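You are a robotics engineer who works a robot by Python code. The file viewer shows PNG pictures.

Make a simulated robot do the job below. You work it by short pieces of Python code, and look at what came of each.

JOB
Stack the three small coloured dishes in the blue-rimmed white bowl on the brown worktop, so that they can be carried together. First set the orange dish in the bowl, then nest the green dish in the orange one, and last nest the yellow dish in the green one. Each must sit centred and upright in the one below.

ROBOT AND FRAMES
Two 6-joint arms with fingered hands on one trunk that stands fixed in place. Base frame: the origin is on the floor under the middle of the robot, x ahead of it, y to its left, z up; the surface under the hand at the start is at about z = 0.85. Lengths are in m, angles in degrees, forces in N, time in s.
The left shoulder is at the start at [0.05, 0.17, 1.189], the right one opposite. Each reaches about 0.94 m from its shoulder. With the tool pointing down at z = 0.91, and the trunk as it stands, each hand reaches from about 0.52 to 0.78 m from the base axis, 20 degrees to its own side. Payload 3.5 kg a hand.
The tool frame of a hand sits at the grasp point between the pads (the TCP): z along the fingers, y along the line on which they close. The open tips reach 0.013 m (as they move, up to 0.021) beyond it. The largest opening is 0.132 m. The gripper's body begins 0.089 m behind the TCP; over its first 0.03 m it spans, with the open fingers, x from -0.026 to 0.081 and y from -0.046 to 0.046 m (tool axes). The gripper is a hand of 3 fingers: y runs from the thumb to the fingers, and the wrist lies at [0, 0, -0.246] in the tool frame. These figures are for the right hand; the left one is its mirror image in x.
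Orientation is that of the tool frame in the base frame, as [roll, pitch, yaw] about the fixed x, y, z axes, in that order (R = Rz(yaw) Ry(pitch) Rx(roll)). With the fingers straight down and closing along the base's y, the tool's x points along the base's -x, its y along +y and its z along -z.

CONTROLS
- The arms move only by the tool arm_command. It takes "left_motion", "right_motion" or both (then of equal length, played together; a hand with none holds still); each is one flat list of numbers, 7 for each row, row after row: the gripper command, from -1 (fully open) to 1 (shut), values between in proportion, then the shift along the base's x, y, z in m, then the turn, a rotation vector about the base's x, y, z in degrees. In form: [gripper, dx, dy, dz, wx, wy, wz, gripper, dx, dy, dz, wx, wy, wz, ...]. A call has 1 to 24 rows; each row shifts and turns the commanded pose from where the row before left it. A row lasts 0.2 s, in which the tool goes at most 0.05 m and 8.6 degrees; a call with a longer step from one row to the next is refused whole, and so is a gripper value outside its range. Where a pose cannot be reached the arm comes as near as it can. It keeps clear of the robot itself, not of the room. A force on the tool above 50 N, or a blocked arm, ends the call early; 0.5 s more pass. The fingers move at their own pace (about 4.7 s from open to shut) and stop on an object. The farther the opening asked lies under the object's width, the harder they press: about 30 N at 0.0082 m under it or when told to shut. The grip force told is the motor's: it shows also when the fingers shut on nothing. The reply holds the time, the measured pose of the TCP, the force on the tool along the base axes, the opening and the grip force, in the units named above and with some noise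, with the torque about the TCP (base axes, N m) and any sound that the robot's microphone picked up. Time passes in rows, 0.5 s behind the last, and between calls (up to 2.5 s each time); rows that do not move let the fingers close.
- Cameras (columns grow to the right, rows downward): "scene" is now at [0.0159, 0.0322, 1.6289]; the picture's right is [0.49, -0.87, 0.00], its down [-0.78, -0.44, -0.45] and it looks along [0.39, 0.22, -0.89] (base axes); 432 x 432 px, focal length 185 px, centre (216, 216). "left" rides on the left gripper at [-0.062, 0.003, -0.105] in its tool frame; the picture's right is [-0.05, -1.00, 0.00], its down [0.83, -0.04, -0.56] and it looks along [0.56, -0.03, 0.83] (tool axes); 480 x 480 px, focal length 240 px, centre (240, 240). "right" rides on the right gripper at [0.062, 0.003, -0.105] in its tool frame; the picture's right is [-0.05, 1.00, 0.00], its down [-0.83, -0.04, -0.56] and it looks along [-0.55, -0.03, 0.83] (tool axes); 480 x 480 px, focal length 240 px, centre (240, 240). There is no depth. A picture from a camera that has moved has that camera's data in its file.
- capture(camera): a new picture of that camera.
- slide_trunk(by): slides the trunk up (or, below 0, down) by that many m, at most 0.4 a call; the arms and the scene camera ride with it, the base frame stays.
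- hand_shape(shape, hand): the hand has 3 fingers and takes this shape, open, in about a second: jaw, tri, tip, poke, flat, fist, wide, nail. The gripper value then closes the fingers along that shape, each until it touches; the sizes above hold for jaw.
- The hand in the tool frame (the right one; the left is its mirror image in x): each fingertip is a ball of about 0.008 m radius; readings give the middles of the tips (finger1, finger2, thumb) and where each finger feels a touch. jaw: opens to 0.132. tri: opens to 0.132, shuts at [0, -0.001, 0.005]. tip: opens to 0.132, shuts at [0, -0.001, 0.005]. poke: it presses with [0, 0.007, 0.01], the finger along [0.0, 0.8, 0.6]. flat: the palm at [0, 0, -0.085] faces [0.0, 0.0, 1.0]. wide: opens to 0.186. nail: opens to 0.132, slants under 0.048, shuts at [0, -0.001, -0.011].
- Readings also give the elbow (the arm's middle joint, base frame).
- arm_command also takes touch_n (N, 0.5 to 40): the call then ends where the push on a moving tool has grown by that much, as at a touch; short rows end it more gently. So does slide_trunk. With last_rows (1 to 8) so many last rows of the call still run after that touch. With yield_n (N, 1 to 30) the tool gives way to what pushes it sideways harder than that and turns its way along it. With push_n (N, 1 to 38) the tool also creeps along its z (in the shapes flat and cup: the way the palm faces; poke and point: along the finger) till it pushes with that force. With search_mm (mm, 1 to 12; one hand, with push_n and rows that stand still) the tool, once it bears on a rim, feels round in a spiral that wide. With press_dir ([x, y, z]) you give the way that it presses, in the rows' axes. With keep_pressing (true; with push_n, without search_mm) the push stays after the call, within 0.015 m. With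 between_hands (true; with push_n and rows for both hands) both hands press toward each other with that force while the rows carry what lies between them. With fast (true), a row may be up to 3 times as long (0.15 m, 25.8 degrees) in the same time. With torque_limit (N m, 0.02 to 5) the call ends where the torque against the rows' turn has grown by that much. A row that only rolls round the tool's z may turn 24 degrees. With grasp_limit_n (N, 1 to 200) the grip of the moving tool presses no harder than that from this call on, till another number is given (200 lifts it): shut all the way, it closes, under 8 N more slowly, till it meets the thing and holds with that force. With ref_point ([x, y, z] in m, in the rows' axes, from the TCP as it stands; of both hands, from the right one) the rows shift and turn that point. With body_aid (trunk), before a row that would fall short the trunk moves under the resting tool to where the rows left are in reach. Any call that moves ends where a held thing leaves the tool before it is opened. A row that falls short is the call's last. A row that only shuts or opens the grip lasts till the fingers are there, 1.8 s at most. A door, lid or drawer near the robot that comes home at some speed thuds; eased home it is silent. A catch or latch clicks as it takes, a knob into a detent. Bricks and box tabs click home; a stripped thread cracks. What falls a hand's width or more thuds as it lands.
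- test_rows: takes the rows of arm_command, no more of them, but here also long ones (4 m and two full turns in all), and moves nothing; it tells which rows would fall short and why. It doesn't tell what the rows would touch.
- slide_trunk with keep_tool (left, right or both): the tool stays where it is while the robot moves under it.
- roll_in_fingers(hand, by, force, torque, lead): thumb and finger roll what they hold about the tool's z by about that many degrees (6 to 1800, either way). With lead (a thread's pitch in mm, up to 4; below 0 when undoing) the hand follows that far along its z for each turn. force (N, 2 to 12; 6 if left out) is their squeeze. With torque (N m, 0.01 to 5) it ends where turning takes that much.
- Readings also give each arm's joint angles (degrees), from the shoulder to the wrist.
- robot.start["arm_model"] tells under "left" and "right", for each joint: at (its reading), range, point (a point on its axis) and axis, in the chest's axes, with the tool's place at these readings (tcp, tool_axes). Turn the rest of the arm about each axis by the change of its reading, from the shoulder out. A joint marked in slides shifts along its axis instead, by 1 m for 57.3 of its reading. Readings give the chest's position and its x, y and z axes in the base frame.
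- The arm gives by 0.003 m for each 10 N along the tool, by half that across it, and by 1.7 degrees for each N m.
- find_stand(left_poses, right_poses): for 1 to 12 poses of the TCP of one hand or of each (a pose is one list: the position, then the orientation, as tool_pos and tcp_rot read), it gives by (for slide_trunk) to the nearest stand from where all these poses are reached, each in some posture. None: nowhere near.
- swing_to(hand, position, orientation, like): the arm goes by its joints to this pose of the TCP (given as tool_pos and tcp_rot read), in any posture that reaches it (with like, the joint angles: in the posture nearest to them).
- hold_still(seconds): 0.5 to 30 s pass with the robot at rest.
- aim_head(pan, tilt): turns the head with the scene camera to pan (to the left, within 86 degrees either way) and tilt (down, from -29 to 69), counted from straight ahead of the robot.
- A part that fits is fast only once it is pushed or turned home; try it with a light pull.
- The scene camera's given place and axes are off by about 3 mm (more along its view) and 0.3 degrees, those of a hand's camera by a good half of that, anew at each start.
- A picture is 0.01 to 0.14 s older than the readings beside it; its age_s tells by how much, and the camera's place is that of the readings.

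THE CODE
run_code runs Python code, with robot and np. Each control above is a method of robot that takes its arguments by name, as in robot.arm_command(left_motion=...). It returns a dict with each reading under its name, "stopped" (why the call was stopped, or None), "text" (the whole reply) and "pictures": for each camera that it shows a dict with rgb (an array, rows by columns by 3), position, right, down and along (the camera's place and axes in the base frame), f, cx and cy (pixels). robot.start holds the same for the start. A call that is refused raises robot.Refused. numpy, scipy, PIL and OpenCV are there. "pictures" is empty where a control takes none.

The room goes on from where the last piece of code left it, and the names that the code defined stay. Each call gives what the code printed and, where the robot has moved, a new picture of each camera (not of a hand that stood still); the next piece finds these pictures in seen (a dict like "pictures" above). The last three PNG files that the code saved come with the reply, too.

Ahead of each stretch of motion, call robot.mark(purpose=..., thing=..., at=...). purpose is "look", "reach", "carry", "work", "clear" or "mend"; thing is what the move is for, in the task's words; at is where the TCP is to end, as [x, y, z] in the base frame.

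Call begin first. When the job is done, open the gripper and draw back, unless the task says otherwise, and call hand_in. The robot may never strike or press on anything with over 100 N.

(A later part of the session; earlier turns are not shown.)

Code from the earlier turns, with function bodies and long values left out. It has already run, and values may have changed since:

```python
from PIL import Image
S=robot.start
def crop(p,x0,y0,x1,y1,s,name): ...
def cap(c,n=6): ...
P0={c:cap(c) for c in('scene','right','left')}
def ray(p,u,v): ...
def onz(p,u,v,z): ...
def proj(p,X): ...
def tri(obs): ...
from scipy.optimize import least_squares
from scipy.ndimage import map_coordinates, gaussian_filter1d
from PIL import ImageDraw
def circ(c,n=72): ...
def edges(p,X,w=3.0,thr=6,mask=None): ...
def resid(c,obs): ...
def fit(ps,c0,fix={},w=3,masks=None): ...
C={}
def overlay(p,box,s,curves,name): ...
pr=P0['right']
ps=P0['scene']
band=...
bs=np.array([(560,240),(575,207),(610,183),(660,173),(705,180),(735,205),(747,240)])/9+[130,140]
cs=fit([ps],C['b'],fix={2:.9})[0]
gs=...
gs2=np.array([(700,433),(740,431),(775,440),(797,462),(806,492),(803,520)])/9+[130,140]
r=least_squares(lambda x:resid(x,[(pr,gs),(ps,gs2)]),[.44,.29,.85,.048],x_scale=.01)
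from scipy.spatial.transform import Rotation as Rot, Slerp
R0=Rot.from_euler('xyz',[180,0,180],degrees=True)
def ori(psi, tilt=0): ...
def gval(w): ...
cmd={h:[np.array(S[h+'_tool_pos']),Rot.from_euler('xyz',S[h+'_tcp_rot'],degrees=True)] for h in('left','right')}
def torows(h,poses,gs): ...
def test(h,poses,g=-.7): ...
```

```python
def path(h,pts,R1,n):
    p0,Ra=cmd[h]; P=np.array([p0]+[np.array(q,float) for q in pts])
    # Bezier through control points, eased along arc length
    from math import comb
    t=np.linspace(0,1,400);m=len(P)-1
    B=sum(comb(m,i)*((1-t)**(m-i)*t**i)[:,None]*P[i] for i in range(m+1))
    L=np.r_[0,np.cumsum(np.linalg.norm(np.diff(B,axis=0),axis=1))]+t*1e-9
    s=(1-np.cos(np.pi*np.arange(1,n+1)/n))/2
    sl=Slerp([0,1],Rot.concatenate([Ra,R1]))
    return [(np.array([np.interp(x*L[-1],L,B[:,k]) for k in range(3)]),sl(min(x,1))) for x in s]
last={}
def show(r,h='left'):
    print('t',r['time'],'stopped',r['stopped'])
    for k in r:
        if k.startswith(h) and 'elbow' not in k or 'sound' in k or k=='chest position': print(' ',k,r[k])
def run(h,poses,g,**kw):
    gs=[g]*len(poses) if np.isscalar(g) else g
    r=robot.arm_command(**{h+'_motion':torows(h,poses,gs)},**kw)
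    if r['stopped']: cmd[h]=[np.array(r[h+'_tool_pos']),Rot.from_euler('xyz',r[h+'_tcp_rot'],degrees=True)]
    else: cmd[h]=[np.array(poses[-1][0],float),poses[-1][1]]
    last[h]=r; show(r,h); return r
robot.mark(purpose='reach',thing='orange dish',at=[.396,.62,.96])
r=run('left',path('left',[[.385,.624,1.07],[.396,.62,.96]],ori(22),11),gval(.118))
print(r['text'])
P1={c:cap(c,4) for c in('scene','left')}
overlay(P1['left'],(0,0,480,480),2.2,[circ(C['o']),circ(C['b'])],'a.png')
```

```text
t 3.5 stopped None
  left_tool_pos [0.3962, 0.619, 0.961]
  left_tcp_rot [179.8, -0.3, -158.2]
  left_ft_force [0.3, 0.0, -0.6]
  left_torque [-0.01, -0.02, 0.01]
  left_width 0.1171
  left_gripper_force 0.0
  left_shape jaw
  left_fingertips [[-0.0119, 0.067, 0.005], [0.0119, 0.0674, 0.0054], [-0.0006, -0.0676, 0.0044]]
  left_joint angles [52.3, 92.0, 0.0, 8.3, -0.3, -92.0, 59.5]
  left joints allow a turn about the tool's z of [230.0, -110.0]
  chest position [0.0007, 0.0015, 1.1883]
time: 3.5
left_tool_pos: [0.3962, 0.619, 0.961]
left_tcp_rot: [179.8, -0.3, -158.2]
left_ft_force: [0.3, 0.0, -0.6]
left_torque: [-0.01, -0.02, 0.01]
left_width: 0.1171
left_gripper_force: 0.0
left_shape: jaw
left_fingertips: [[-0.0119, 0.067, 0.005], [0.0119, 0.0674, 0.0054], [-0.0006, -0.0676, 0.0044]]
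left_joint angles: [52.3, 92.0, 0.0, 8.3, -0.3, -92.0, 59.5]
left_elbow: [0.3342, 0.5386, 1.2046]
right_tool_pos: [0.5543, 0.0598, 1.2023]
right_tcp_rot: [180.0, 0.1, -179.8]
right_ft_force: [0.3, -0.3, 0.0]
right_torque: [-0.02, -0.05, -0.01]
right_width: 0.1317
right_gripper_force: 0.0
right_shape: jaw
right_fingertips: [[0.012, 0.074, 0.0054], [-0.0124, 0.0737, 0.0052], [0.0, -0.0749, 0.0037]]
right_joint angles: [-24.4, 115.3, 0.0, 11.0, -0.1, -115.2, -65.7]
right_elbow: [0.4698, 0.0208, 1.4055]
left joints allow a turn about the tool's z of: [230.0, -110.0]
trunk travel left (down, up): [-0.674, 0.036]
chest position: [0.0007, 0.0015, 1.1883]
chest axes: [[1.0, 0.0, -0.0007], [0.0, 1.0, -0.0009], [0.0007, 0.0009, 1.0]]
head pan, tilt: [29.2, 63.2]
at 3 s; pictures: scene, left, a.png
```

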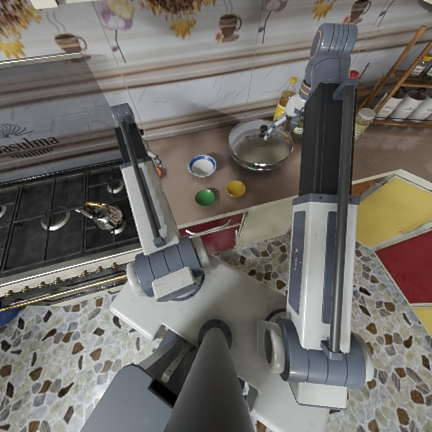

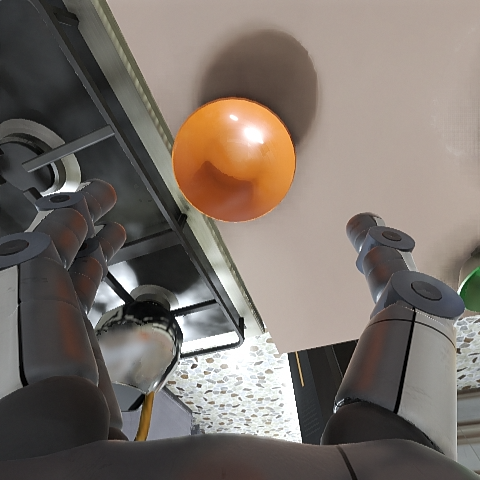

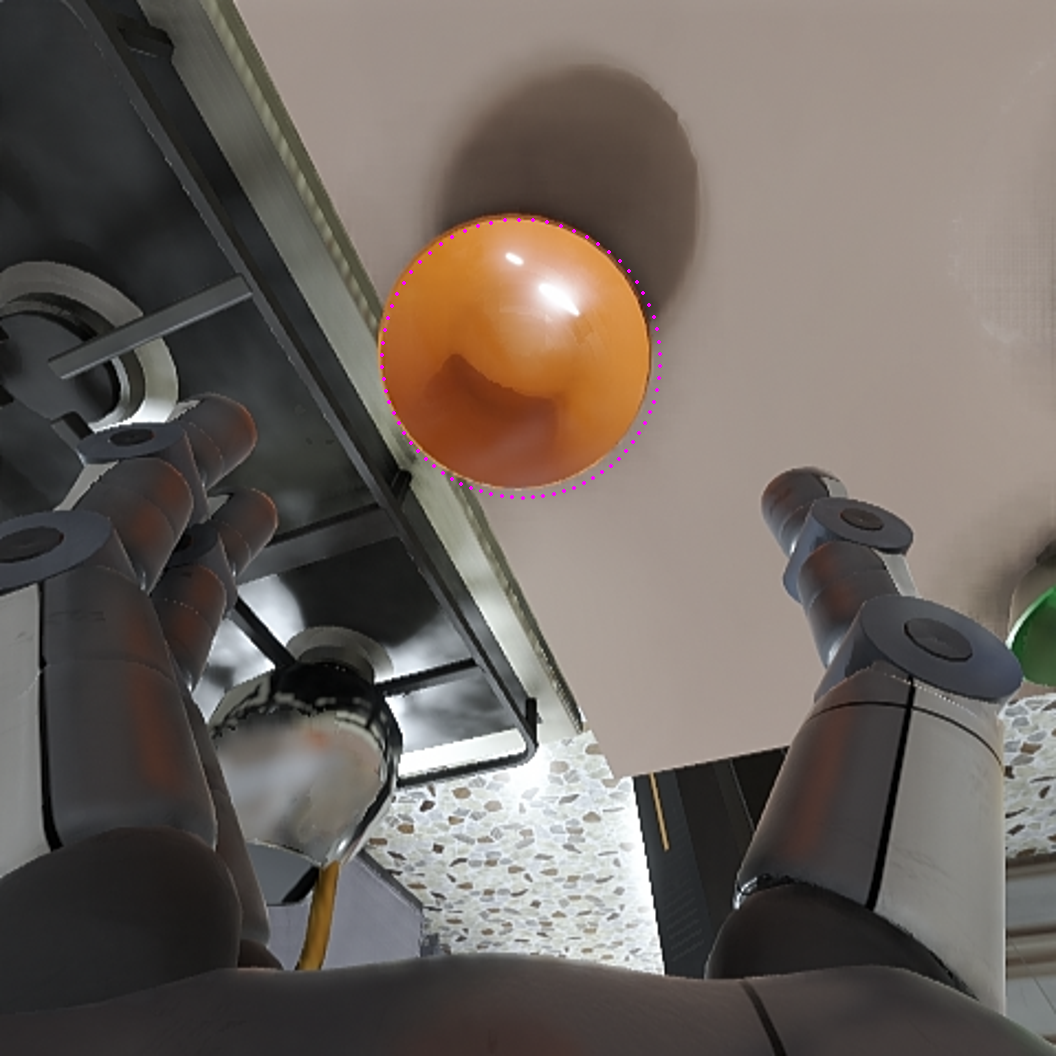

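```python
pl=P1['left']
a=fit([pl],[.395,.625,.877,.0478],fix={3:.0478},w=6);print(a)
print(fit([pl],a[0],fix={3:.0475}))
b=fit([pl,P0['left']],a[0],w=6);print(b)
c=fit([pl,P0['left'],P0['scene']],b[0]);print(c)
# shadow for worktop height
os_=np.array([(470,125),(510,85),(570,62),(625,72),(670,108),(695,160),(700,215),(688,265)])/2.2
os2=np.array([(250,233),(285,233),(315,240),(331,272),(326,305),(305,333)])/9+[130,140]
r=least_squares(lambda x:resid(x,[(pl,os_),(ps,os2)]),[.44,.62,.85,.048],x_scale=.01);print('orange shadow',r.x,r.fun)
print('corner',tri([(pl,617/2.2,778/2.2),(P0['left'],855/2.2,410/2.2)]))
overlay(pl,(150,70,330,250),6,[circ(b[0])],'a.png')
overlay(P0['left'],(240,0,400,80),6,[circ(b[0],144)],'b.png')
# fingertips in camera
def tips(r,h='left'):
    return np.array(r[h+'_tool_pos'])+Rot.from_euler('xyz',r[h+'_tcp_rot'],degrees=True).apply(np.array(r[h+'_fingertips']))
def ball(p,c,rad=.008):
    d=c-p['position'];d/=np.linalg.norm(d);e=np.cross(d,[1,0,0]);e/=np.linalg.norm(e);f=np.cross(d,e);a=np.linspace(0,6.28,30)[:,None]
    return c+rad*(np.cos(a)*e+np.sin(a)*f)
overlay(pl,(0,140,480,340),3,[ball(pl,t) for t in tips(last['left'])],'c.png')
```

```text
(array([0.396 , 0.6253, 0.8784, 0.0478]), np.float64(0.6892729736924473), [72])
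(array([0.3963, 0.6254, 0.8796, 0.0475]), np.float64(0.6868455827477291), [72])
(array([0.3965, 0.6255, 0.8802, 0.0473]), np.float64(0.6471380395666618), [72, 8])
(array([0.3961, 0.6252, 0.8783, 0.0478]), np.float64(0.9517481812665921), [72, 10, 72])
orange shadow [0.442  0.6242 0.8448 0.046 ] [ 0.3337 -0.3462 -0.0445 -0.0167  0.1628  0.0892  0.1042 -0.1704 -0.2647
 -0.281   0.3374 -0.3465 -0.3576  0.1001]
corner (array([0.1513, 0.4376, 0.8515]), [array([-0.04, -0.02]), array([0.03, 0.03])])
at 3 s; pictures: a.png, b.png, c.png
```

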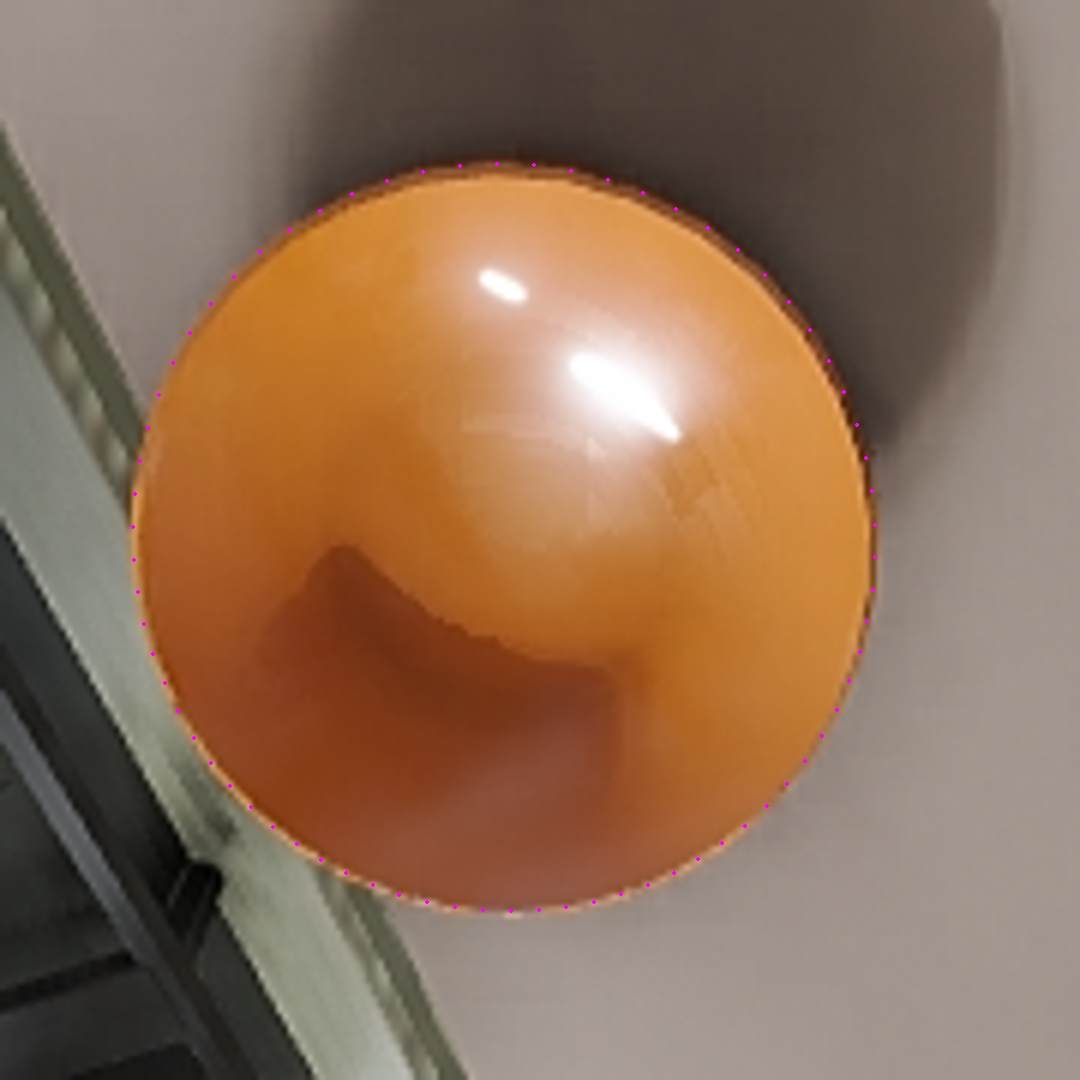

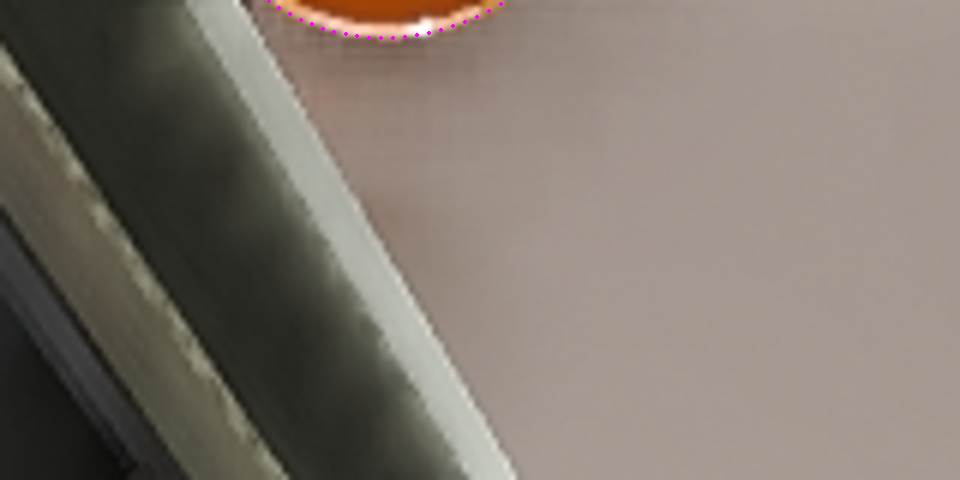

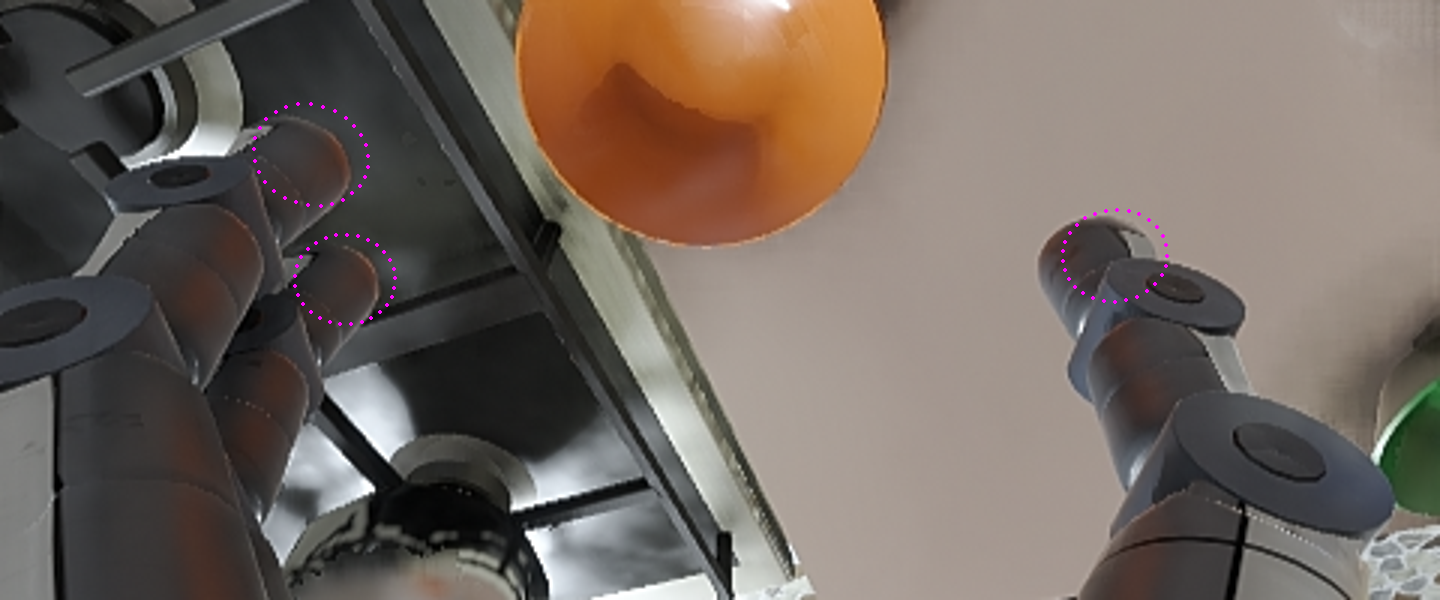

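```python
def toolcam(p,r,h='left'):
    R=Rot.from_euler('xyz',r[h+'_tcp_rot'],degrees=True).inv(); q=dict(p)
    q['position']=R.apply(p['position']-np.array(r[h+'_tool_pos']))
    for k in('right','down','along'): q[k]=R.apply(p[k])
    return q
for p,r in((pl,last['left']),(P0['left'],S)):
    q=toolcam(p,r);print([q[k] for k in('position','right','down','along')])
overlay(pl,(60,160,150,270),9,[ball(pl,t) for t in tips(last['left'])],'a.png')
overlay(pl,(330,195,420,275),9,[ball(pl,t) for t in tips(last['left'])],'b.png')
overlay(P0['right'],(0,140,480,340),3,[ball(P0['right'],t) for t in tips(S,'right')],'c.png')
```

```text
[array([-0.0599,  0.0039, -0.1039]), array([-0.0514, -0.9986,  0.0007]), array([ 0.8312, -0.0432, -0.5543]), array([ 0.5535, -0.0279,  0.8323])]
[array([-0.0613,  0.0032, -0.1037]), array([-0.0532, -0.9986, -0.0003]), array([ 0.8311, -0.0442, -0.5543]), array([ 0.5536, -0.0297,  0.8323])]
at 3 s; pictures: a.png, b.png, c.png
```

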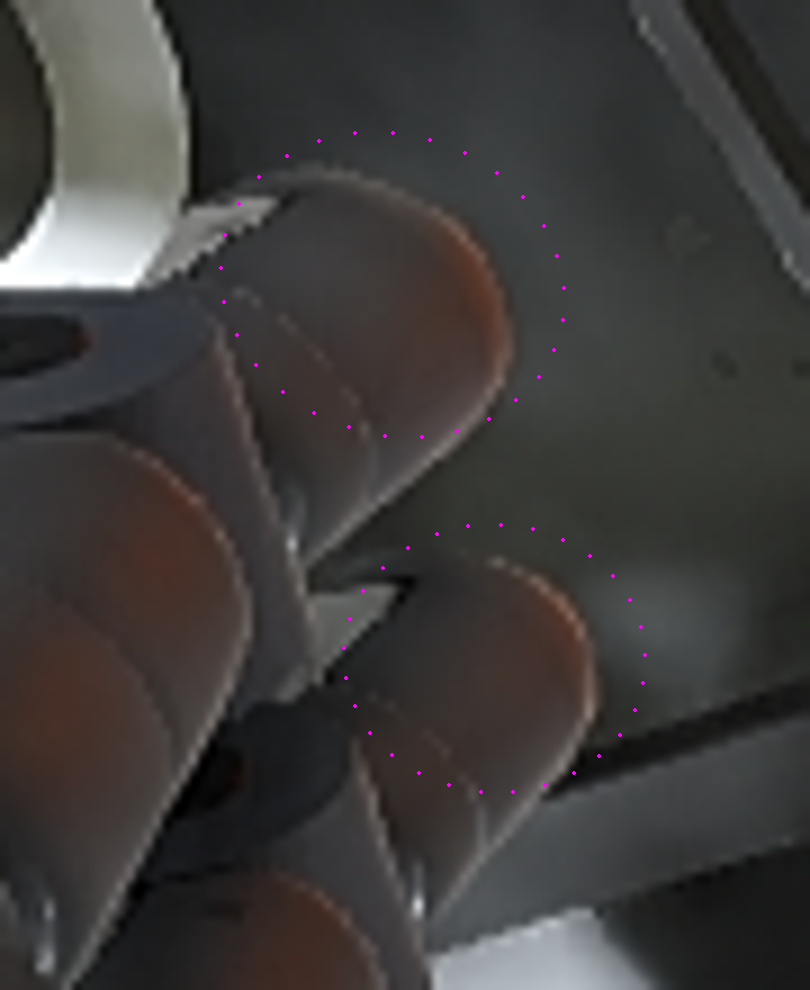

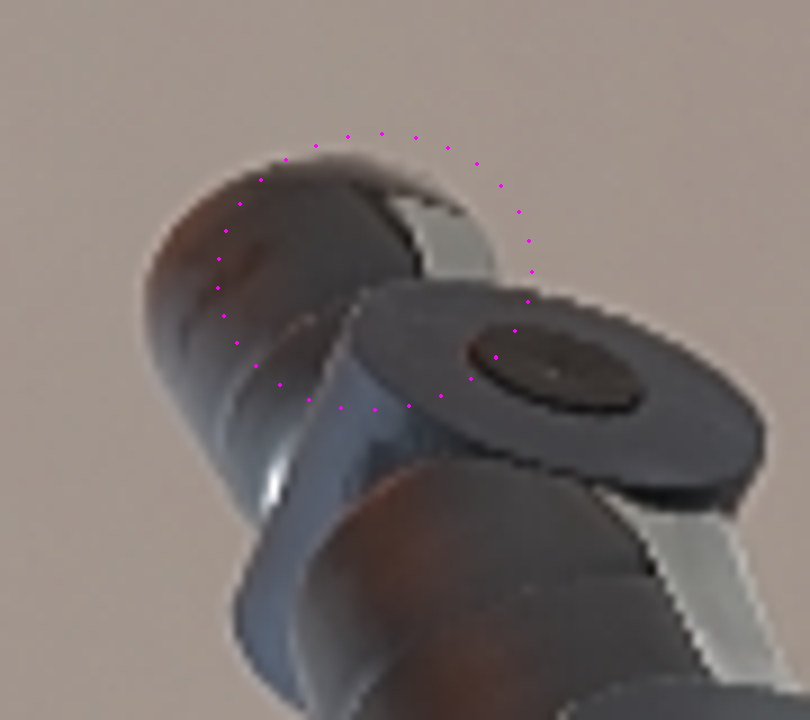

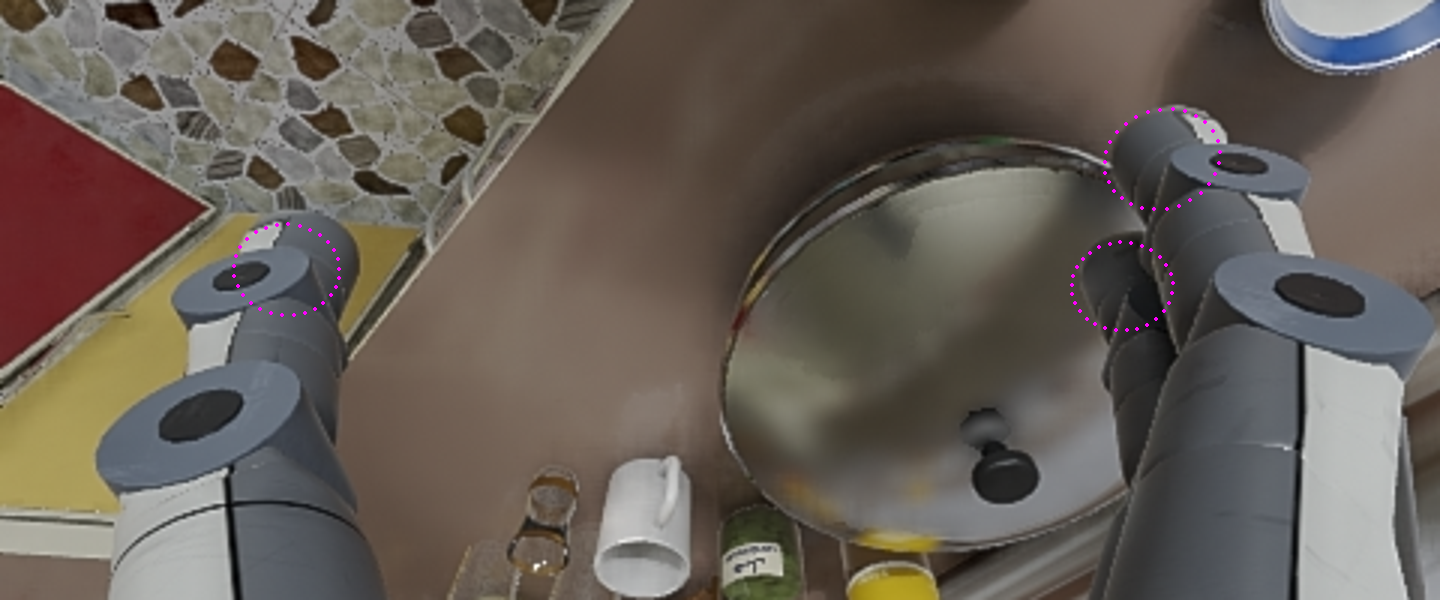

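```python
q=toolcam(pl,last['left'])
E=[(np.array([(300,168),(350,172),(420,196),(470,237),(503,290),(513,335),(502,378)])/9+[60,160],[-.012,.067,.0052],.008),
   (np.array([(490,556),(540,572),(580,615),(596,670),(592,715)])/9+[60,160],[.012,.067,.0052],.008),
   (np.array([(155,365),(144,305),(160,243),(215,190),(280,160),(340,153),(420,177),(470,215),(494,262)])/9+[330,195],[0,-.0679,.0042],.0088)]
def F(x):
    o=[]
    for e,c,rad in E:
        for u,v in e:
            d=ray(q,u,v);w=np.array(c)-x;o.append(np.linalg.norm(w-d*(w@d))-rad)
    return np.array(o)*1000
r=least_squares(F,q['position'],x_scale=.001);print(r.x,r.fun)
rs=[robot.capture(camera='left') for i in range(3)]
print([ (x.get('left_tool_pos'),x['pictures']['left']['position']) for x in rs])
camL=r.x
dL=camL-np.array([-.0615,.0032,-.1045]);print(dL)
def corr(p):
    # true camera place, from the mount offset
    M=np.stack([p['right'],p['down'],p['along']],1)@np.stack([q['right'],q['down'],q['along']],1).T
    o=dict(p);o['position']=p['position']+M@dL;return o
print(fit([corr(pl),corr(P0['left'])],[.398,.622,.879,.0475],w=6))
print(fit([corr(pl)],[.398,.622,.879,.0475],fix={3:.0475},w=6))
print('corner',tri([(corr(pl),617/2.2,778/2.2),(corr(P0['left']),855/2.2,410/2.2)]))
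```

```text
[-0.0614  0.0007 -0.1033] [-0.4643 -0.6025 -0.5058 -0.3635 -0.0524  0.242   0.2346  0.1436  0.447
  0.2118 -0.1346 -0.2482  0.2343  0.2659  0.3493  0.0314  0.104   0.2616
  0.3082  0.5165  0.4691]
[(None, array([0.451 , 0.6447, 1.0646])), (None, array([0.451 , 0.6447, 1.0646])), (None, array([0.451 , 0.6447, 1.0646]))]
[ 0.0001 -0.0025  0.0012]
(array([ 0.13  ,  0.5278, -0.0264,  0.2804]), np.float64(1.0171915448184814), [72, 39])
(array([0.3972, 0.623 , 0.8784, 0.0475]), np.float64(0.686537363016432), [72])
corner (array([0.1509, 0.4344, 0.8494]), [array([-0.07, -0.04]), array([0.06, 0.03])])
at 3 s; pictures: none, as the robot has not moved
```

```python
robot.mark(purpose='reach',thing='orange dish',at=[.3975,.624,.8823])
r=run('left',path('left',[[.3975,.624,.92],[.3975,.624,.8823]],ori(22),6),gval(.108))
p2=corr(cap('left',3))
f=fit([p2,corr(pl)],[.3972,.623,.8784,.0475],w=7);print(f)
print(fit([p2],f[0],fix={3:.0475}))
print(tips(r))
overlay(p2,(0,0,480,480),2.2,[circ(f[0])]+[ball(p2,t) for t in tips(r)],'a.png')
```

```text
t 5.2 stopped None
  left_tool_pos [0.3979, 0.6231, 0.8828]
  left_tcp_rot [179.9, -0.1, -158.2]
  left_ft_force [-0.5, -0.4, -0.5]
  left_torque [0.0, 0.02, 0.01]
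  left_width 0.1075
  left_gripper_force 0.0
  left_shape jaw
  left_fingertips [[-0.0109, 0.0624, 0.0051], [0.0118, 0.0618, 0.0052], [0.0003, -0.0636, 0.0034]]
  left_joint angles [52.3, 84.1, 0.0, 8.8, -0.3, -84.2, 59.5]
  left joints allow a turn about the tool's z of [230.0, -110.0]
  chest position [0.0007, 0.0015, 1.1883]
(array([0.3972, 0.6231, 0.8786, 0.0474]), np.float64(0.906587465663043), [18, 72])
(array([0.3974, 0.6232, 0.8781, 0.0475]), np.float64(1.715163617087708), [18])
[[0.3848 0.6851 0.8778]
 [0.364  0.6761 0.8777]
 [0.4212 0.5639 0.8793]]
at 5 s; pictures: scene, left, a.png
```

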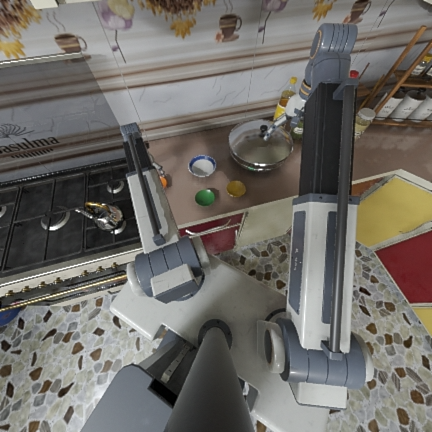

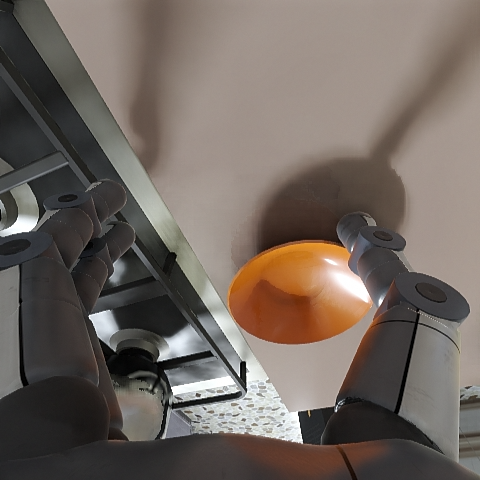

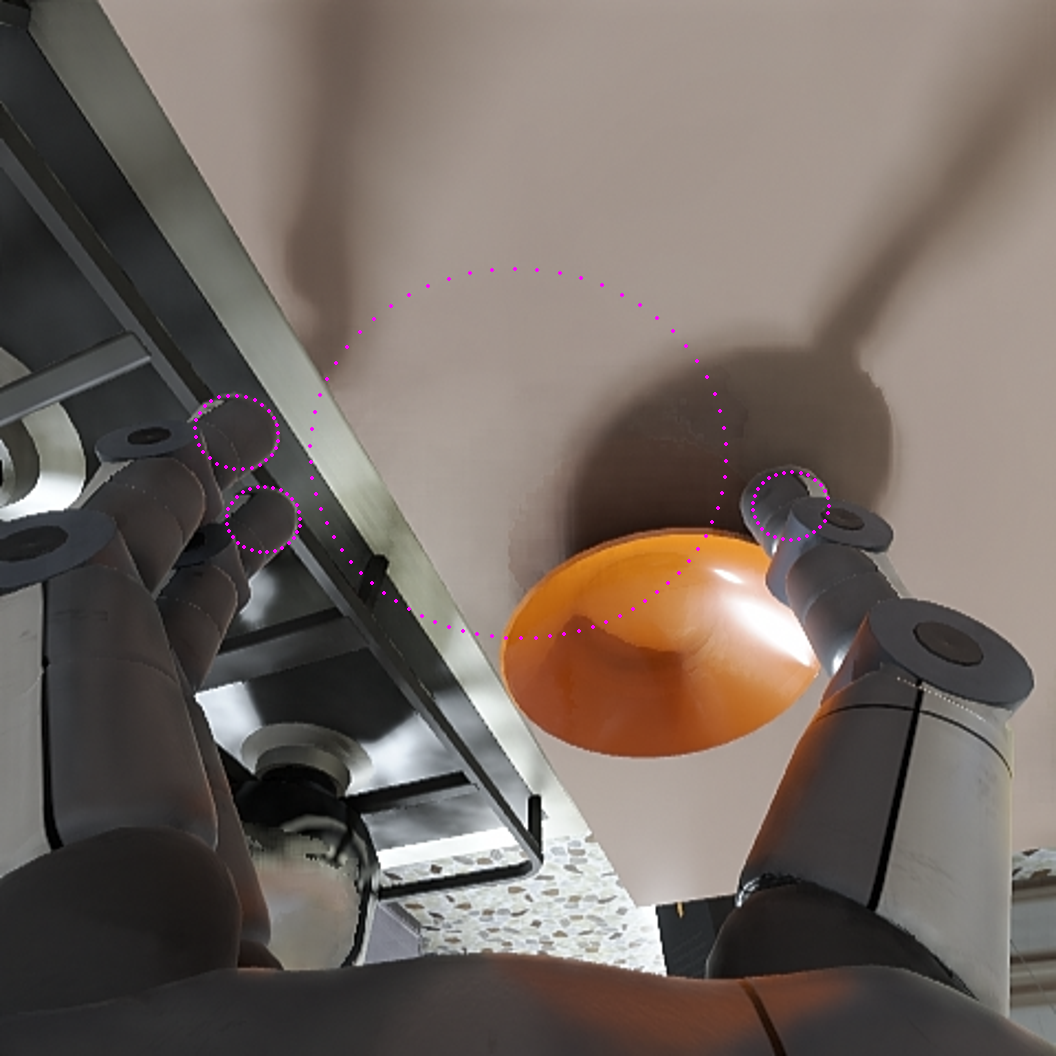

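```python
print(r['text'])
e=np.array([(502,660),(520,600),(580,552),(650,530),(720,530),(755,541),(818,672),(770,722),(700,752),(640,757),(570,742),(520,705)])/2.2
x=least_squares(lambda x:resid(np.array([*x,.0475]),[(p2,e)]),[.35,.565,.878],x_scale=.01);print(x.x,x.fun)
P2={c:cap(c,3) for c in('scene','right')}
f=fit([p2],[*x.x,.0475],fix={3:.0475},mask=lambda q:q[0]<340 or q[1]>310);print(f)
for n in 'ygb': print(n,fit([P2['scene'],P2['right']],C[n]),C[n])
overlay(P2['scene'],(130,140,260,220),9,[circ(c) for c in [f[0],C['y'],C['g'],C['b']]],'a.png')
overlay(p2,(200,180,400,380),5,[circ(f[0])],'b.png')
```

```text
time: 5.2
left_tool_pos: [0.3979, 0.6231, 0.8828]
left_tcp_rot: [179.9, -0.1, -158.2]
left_ft_force: [-0.5, -0.4, -0.5]
left_torque: [0.0, 0.02, 0.01]
left_width: 0.1075
left_gripper_force: 0.0
left_shape: jaw
left_fingertips: [[-0.0109, 0.0624, 0.0051], [0.0118, 0.0618, 0.0052], [0.0003, -0.0636, 0.0034]]
left_joint angles: [52.3, 84.1, 0.0, 8.8, -0.3, -84.2, 59.5]
left_elbow: [0.3402, 0.5422, 1.1416]
right_tool_pos: [0.5543, 0.0598, 1.2023]
right_tcp_rot: [180.0, 0.1, -179.8]
right_ft_force: [-0.3, -0.1, -0.1]
right_torque: [-0.03, -0.01, -0.02]
right_width: 0.1317
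right_gripper_force: 0.1
right_shape: jaw
right_fingertips: [[0.012, 0.074, 0.0054], [-0.0124, 0.0737, 0.0052], [0.0, -0.0749, 0.0037]]
right_joint angles: [-24.4, 115.3, 0.0, 11.0, -0.1, -115.2, -65.7]
right_elbow: [0.4698, 0.0208, 1.4055]
left joints allow a turn about the tool's z of: [230.0, -110.0]
trunk travel left (down, up): [-0.674, 0.036]
chest position: [0.0007, 0.0015, 1.1883]
chest axes: [[1.0, 0.0, -0.0008], [0.0, 1.0, -0.0009], [0.0008, 0.0009, 1.0]]
head pan, tilt: [29.2, 63.2]
[0.3628 0.5613 0.8786] [-0.4925  1.0295  0.9738  0.6161 -0.0987 -1.5007 -0.6004  0.5829  1.4842
  0.2956 -0.9569 -1.3327]
Traceback (most recent call last):
  File "code11", line 6, in <module>
    f=fit([p2],[*x.x,.0475],fix={3:.0475},mask=lambda q:q[0]<340 or q[1]>310);print(f)
TypeError: fit() got an unexpected keyword argument 'mask'. Did you mean 'masks'?
at 5 s; pictures: none, as the robot has not moved
```

```python
f=fit([p2],[*x.x,.0475],fix={3:.0475},masks=[lambda q:q[0]<340 or q[1]>310]);print(f)
print(fit([p2],[*x.x,.0475],fix={3:.0475,2:.8785},masks=[lambda q:q[0]<340 or q[1]>310]))
for n in 'ygb': print(n,fit([P2['scene'],P2['right']],C[n]),C[n])
overlay(P2['scene'],(130,140,260,220),9,[circ(c) for c in [f[0],C['y'],C['g'],C['b']]],'a.png')
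overlay(p2,(200,180,400,380),5,[circ(f[0])],'b.png')
print(np.linalg.norm(tips(r)[:,:2]-f[0][:2],axis=1))
```

```text
(array([0.3631, 0.5618, 0.8792, 0.0475]), np.float64(0.6091547975570828), [55])
(array([0.3624, 0.5614, 0.8785, 0.0475]), np.float64(0.7777680981406608), [55])
y (array([0.5277, 0.2072, 0.8769, 0.0478]), np.float64(0.5998561749007354), [72, 72]) [0.5286 0.2071 0.8766 0.0478]
g (array([0.4079, 0.3132, 0.8775, 0.0473]), np.float64(0.5087654779122185), [72, 30]) [0.4084 0.3129 0.8766 0.0478]
b (array([0.5577, 0.4128, 0.8999, 0.0706]), np.float64(0.7509462138314787), [72, 39]) [0.5578 0.4125 0.8999 0.0707]
[0.1252 0.1143 0.0582]
at 5 s; pictures: a.png, b.png
```

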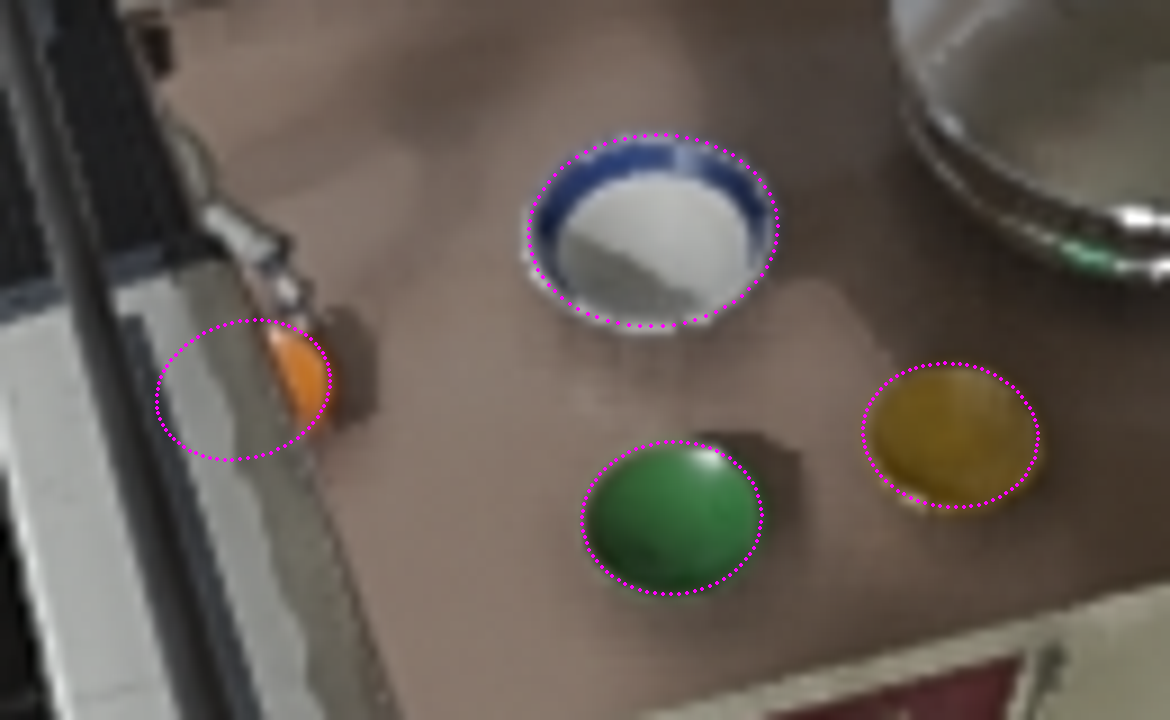

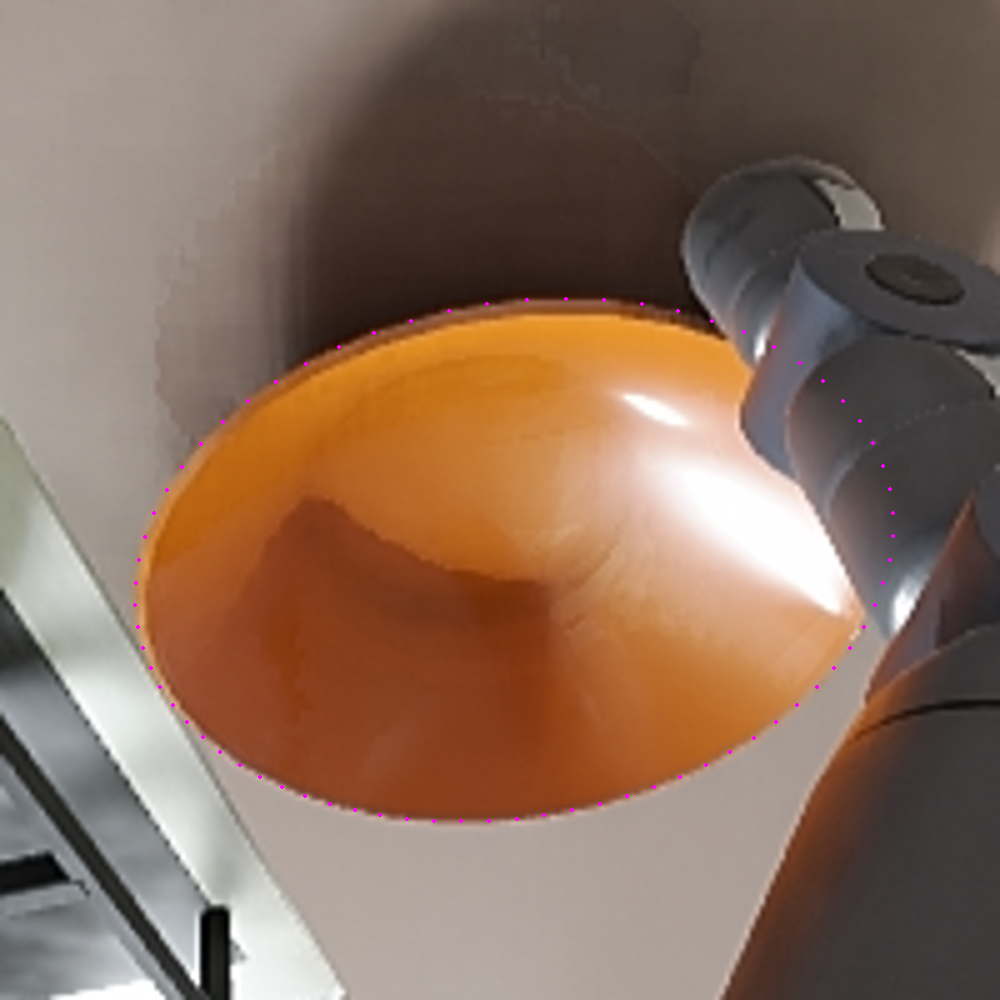

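```python
C['o']=np.array([.3627,.5616,.8787,.0475])
s=cmd['left'][0];e=np.array([.3628,.5626,.882])
poses=path('left',[[s[0]+.002,s[1],.925],[s[0],s[1],.925],[e[0],e[1],.925],[e[0],e[1],.925],e],ori(22),10)
def clear(poses,c,w):
    T=np.array([[-.012,w/2+.008,.005],[.012,w/2+.008,.005],[0,-w/2-.009,.004]])
    for p,R in poses:
        t=p+R.apply(T);print(p,np.hypot(np.linalg.norm(t[:,:2]-c[:2],axis=1)-c[3],t[:,2]-c[2])-[.008,.008,.009])
clear(poses,C['o'],.11)
robot.mark(purpose='mend',thing='orange dish',at=list(e))
r=run('left',poses,gval(.111))
p3=corr(cap('left',3))
f=fit([p3],C['o'],fix={3:.0475},w=7);print(f)
print(fit([p3,p2],C['o'],w=7,masks=[None,lambda q:q[0]<340 or q[1]>310]))
print(tips(r))
overlay(p3,(0,0,480,480),2.2,[circ(f[0])]+[ball(p3,t) for t in tips(r)],'a.png')
```

```text
[0.3976 0.624  0.8854] [0.0718 0.0608 0.0028]
[0.3979 0.6238 0.8946] [0.0724 0.0615 0.0077]
[0.3969 0.6216 0.9085] [0.0732 0.0629 0.0189]
[0.3903 0.6101 0.9196] [0.0662 0.0578 0.0283]
[0.3804 0.5932 0.9223] [0.053  0.0474 0.0307]
[0.3706 0.5763 0.9195] [0.0389 0.0363 0.0285]
[0.3641 0.5649 0.9082] [0.0234 0.0228 0.0201]
[0.3629 0.5628 0.8943] [0.0126 0.0124 0.0103]
[0.3628 0.5626 0.8851] [0.0097 0.0095 0.0068]
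[0.3628 0.5626 0.882 ] [0.0097 0.0095 0.0066]
t 7.7 stopped None
  left_tool_pos [0.3624, 0.5614, 0.8831]
  left_tcp_rot [179.8, -0.2, -158.3]
  left_ft_force [-0.2, 0.2, 0.1]
  left_torque [0.01, -0.01, 0.0]
  left_width 0.1103
  left_gripper_force 0.2
  left_shape jaw
  left_fingertips [[-0.012, 0.0628, 0.0051], [0.0123, 0.0631, 0.0058], [-0.0004, -0.0644, 0.0044]]
  left_joint angles [51.3, 83.4, 0.0, 4.8, -0.3, -83.4, 60.5]
  left joints allow a turn about the tool's z of [230.0, -110.0]
  chest position [0.0006, 0.0014, 1.1883]
(array([0.3621, 0.5598, 0.8781, 0.0475]), np.float64(0.4616966888305473), [72])
(array([0.361 , 0.5595, 0.8763, 0.0484]), np.float64(0.7254180709964626), [72, 55])
[[0.3503 0.6242 0.8782]
 [0.3276 0.6155 0.8776]
 [0.3866 0.5017 0.8785]]
at 8 s; pictures: scene, left, a.png
```

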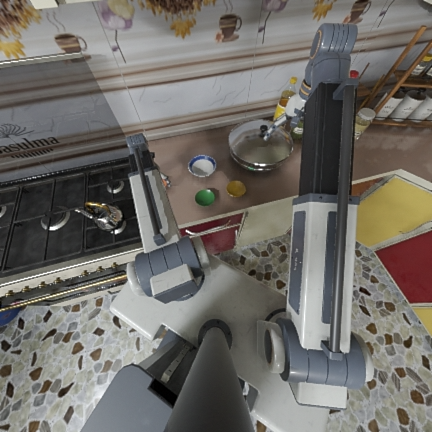

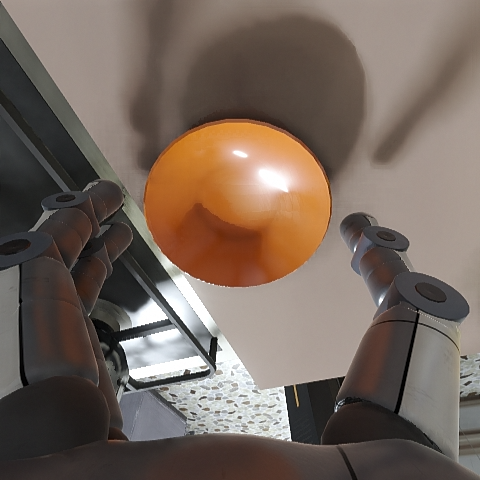

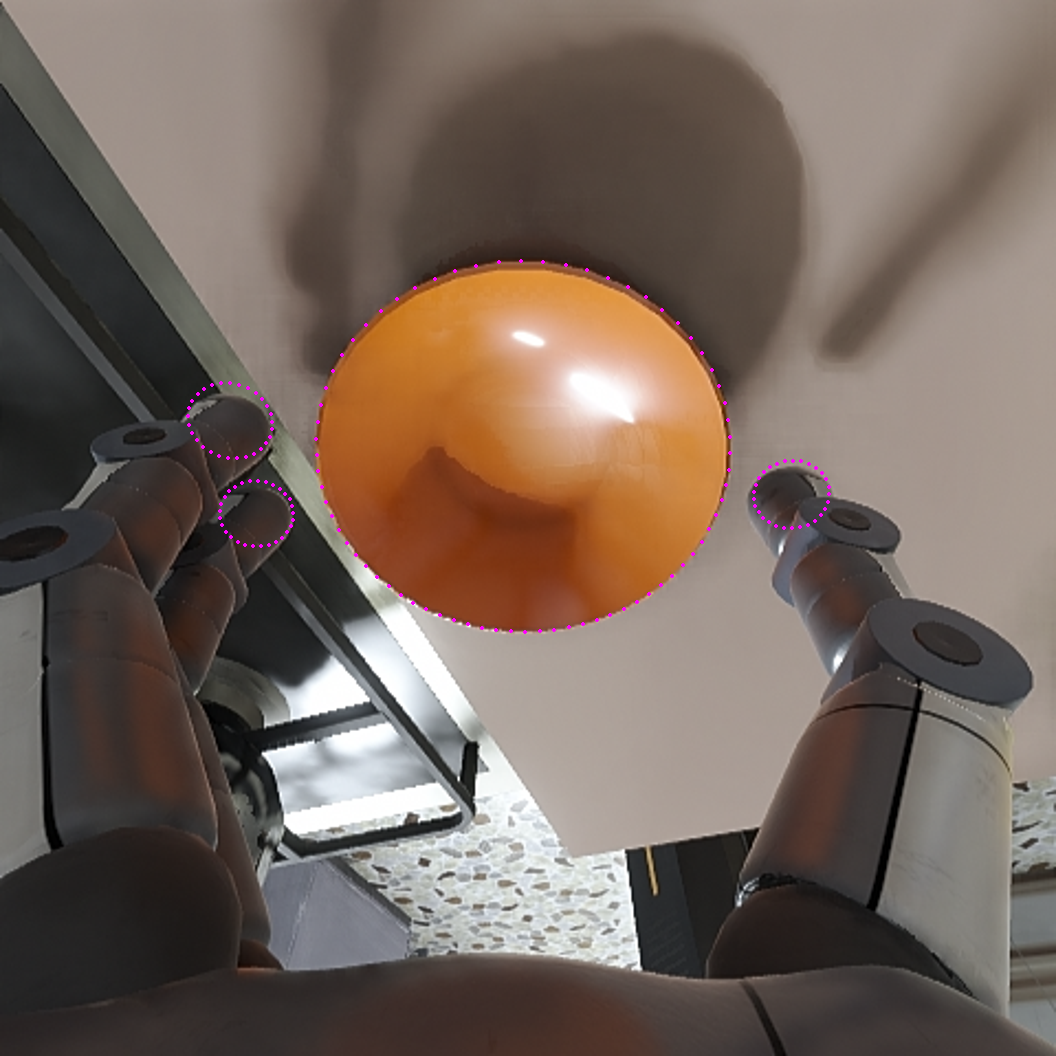

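```python
e=cmd['left'][0]+[0,-.0005,-.001]
robot.mark(purpose='reach',thing='orange dish',at=list(e))
r=run('left',[(e,ori(22))]*2,1.0,grasp_limit_n=7)
print(r['text'])
p4=corr(cap('left',3))
f=fit([p4],f[0],fix={3:.0475},w=7);print(f)
print(tips(r))
overlay(p4,(0,0,480,480),2.2,[circ(f[0])]+[ball(p4,t) for t in tips(r)],'a.png')
```

```text
t 8.6 stopped None
  left_tool_pos [0.3638, 0.5607, 0.8837]
  left_tcp_rot [179.8, -0.2, -158.3]
  left_ft_force [-0.2, 0.4, -1.1]
  left_torque [-0.02, 0.02, 0.02]
  left_width 0.0939
  left_gripper_force 0.1
  left_shape jaw
  left_fingertips [[-0.0116, 0.053, 0.005], [0.0113, 0.0536, 0.0049], [0.0005, -0.057, 0.0041]]
  left_joint angles [51.2, 83.4, 0.0, 4.8, -0.3, -83.4, 60.6]
  left joints allow a turn about the tool's z of [230.0, -110.0]
  chest position [0.0007, 0.0014, 1.1883]
time: 8.6
left_tool_pos: [0.3638, 0.5607, 0.8837]
left_tcp_rot: [179.8, -0.2, -158.3]
left_ft_force: [-0.2, 0.4, -1.1]
left_torque: [-0.02, 0.02, 0.02]
left_width: 0.0939
left_gripper_force: 0.1
left_shape: jaw
left_fingertips: [[-0.0116, 0.053, 0.005], [0.0113, 0.0536, 0.0049], [0.0005, -0.057, 0.0041]]
left_joint angles: [51.2, 83.4, 0.0, 4.8, -0.3, -83.4, 60.6]
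left_elbow: [0.3009, 0.481, 1.1404]
right_tool_pos: [0.5542, 0.0597, 1.2023]
right_tcp_rot: [180.0, 0.1, -179.8]
right_ft_force: [0.1, -0.1, -0.3]
right_torque: [-0.02, -0.01, 0.02]
right_width: 0.1317
right_gripper_force: 0.1
right_shape: jaw
right_fingertips: [[0.012, 0.074, 0.0054], [-0.0124, 0.0737, 0.0052], [0.0, -0.0749, 0.0037]]
right_joint angles: [-24.4, 115.3, 0.0, 11.0, -0.1, -115.2, -65.7]
right_elbow: [0.4698, 0.0208, 1.4055]
left joints allow a turn about the tool's z of: [230.0, -110.0]
trunk travel left (down, up): [-0.674, 0.036]
chest position: [0.0007, 0.0014, 1.1883]
chest axes: [[1.0, 0.0, -0.0007], [0.0, 1.0, -0.0008], [0.0007, 0.0008, 1.0]]
head pan, tilt: [29.2, 63.2]
(array([0.3622, 0.5605, 0.8769, 0.0475]), np.float64(0.6417389851749152), [72])
[[0.355  0.6142 0.8788]
 [0.3335 0.6063 0.879 ]
 [0.3844 0.5076 0.8794]]
at 9 s; pictures: scene, left, a.png
```

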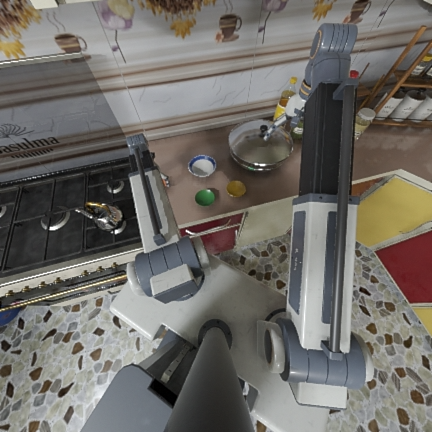

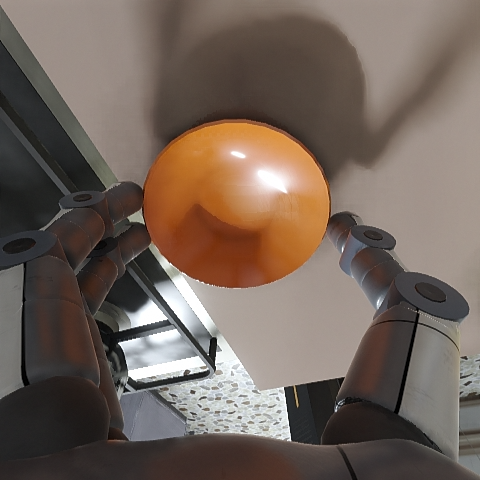

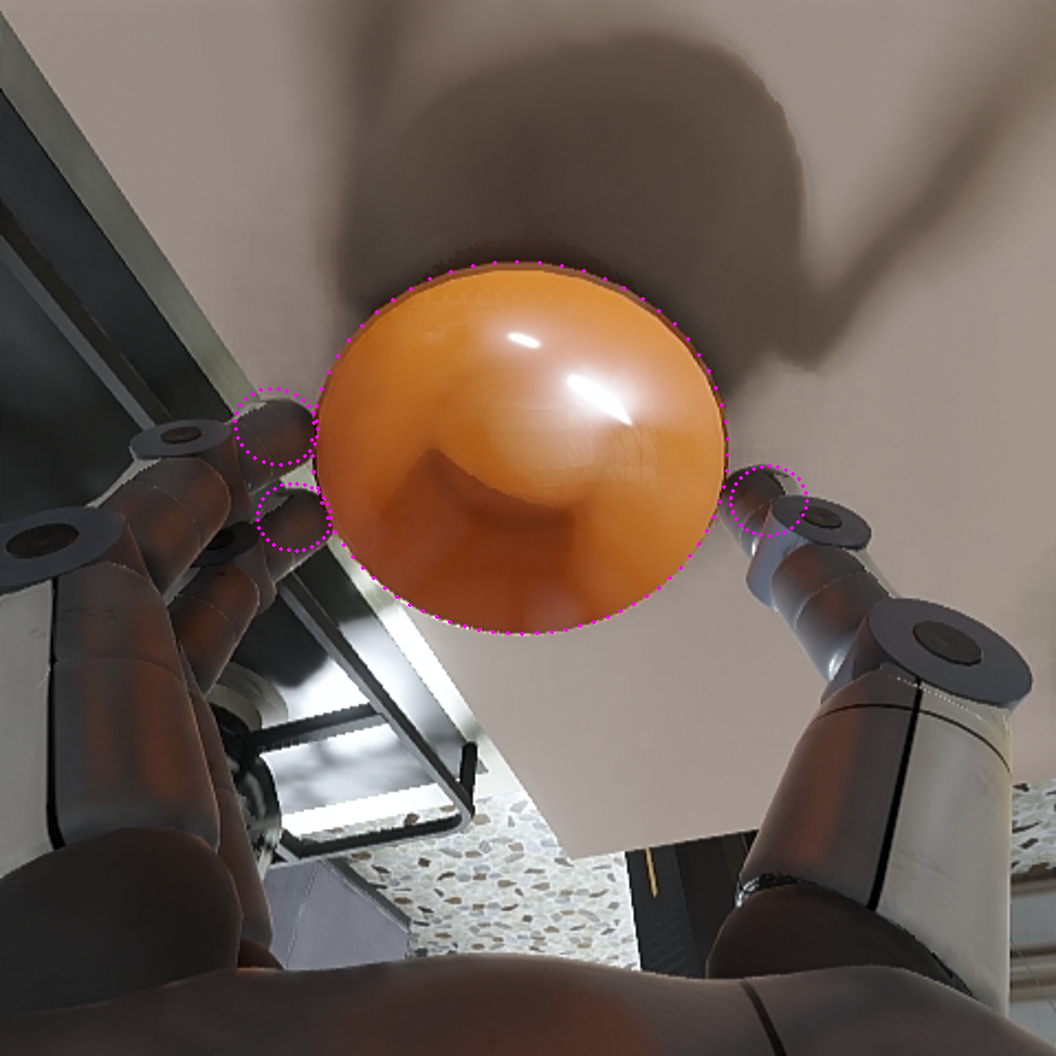

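```python
r=run('left',[tuple(cmd['left'])],1.0)
if r['left_gripper_force']>3 and r['left_width']>.085:
    s=cmd['left'][0];e=np.array([.558,.413,.948])
    robot.mark(purpose='carry',thing='orange dish',at=[.558,.413,.905])
    poses=path('left',[[s[0],s[1],.96],[.45,.495,.975],[e[0]-.01,e[1]+.008,.975],e],ori(22),14)
    r=run('left',poses,1.0)
    P5={c:cap(c,3) for c in('scene','right','left')};P5['left']=corr(P5['left'])
    overlay(P5['left'],(0,0,480,480),2.2,[circ(C['b'])],'a.png')
    overlay(P5['right'],(340,0,480,200),5,[circ(C['b'])],'b.png')
```

```text
t 9.5 stopped None
  left_tool_pos [0.3638, 0.5607, 0.8836]
  left_tcp_rot [179.8, -0.2, -158.3]
  left_ft_force [0.2, 0.0, 0.6]
  left_mean force [-0.08, -0.02, -0.19]
  left_torque [-0.03, 0.0, -0.02]
  left_width 0.0843
  left_gripper_force 7.0
  left_shape jaw
  left_fingertips [[-0.0121, 0.0503, 0.0048], [0.0118, 0.0496, 0.0047], [-0.0005, -0.054, 0.0038]]
  left_touch [[-0.0124, 0.0445, 0.0041], [0.0106, 0.0436, 0.0039], [0.0009, -0.0493, 0.0048]]
  left_joint angles [51.2, 83.3, 0.0, 4.8, -0.2, -83.4, 60.5]
  left joints allow a turn about the tool's z of [230.0, -110.0]
  chest position [0.0007, 0.0014, 1.1882]
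at 9 s; pictures: scene, left
```

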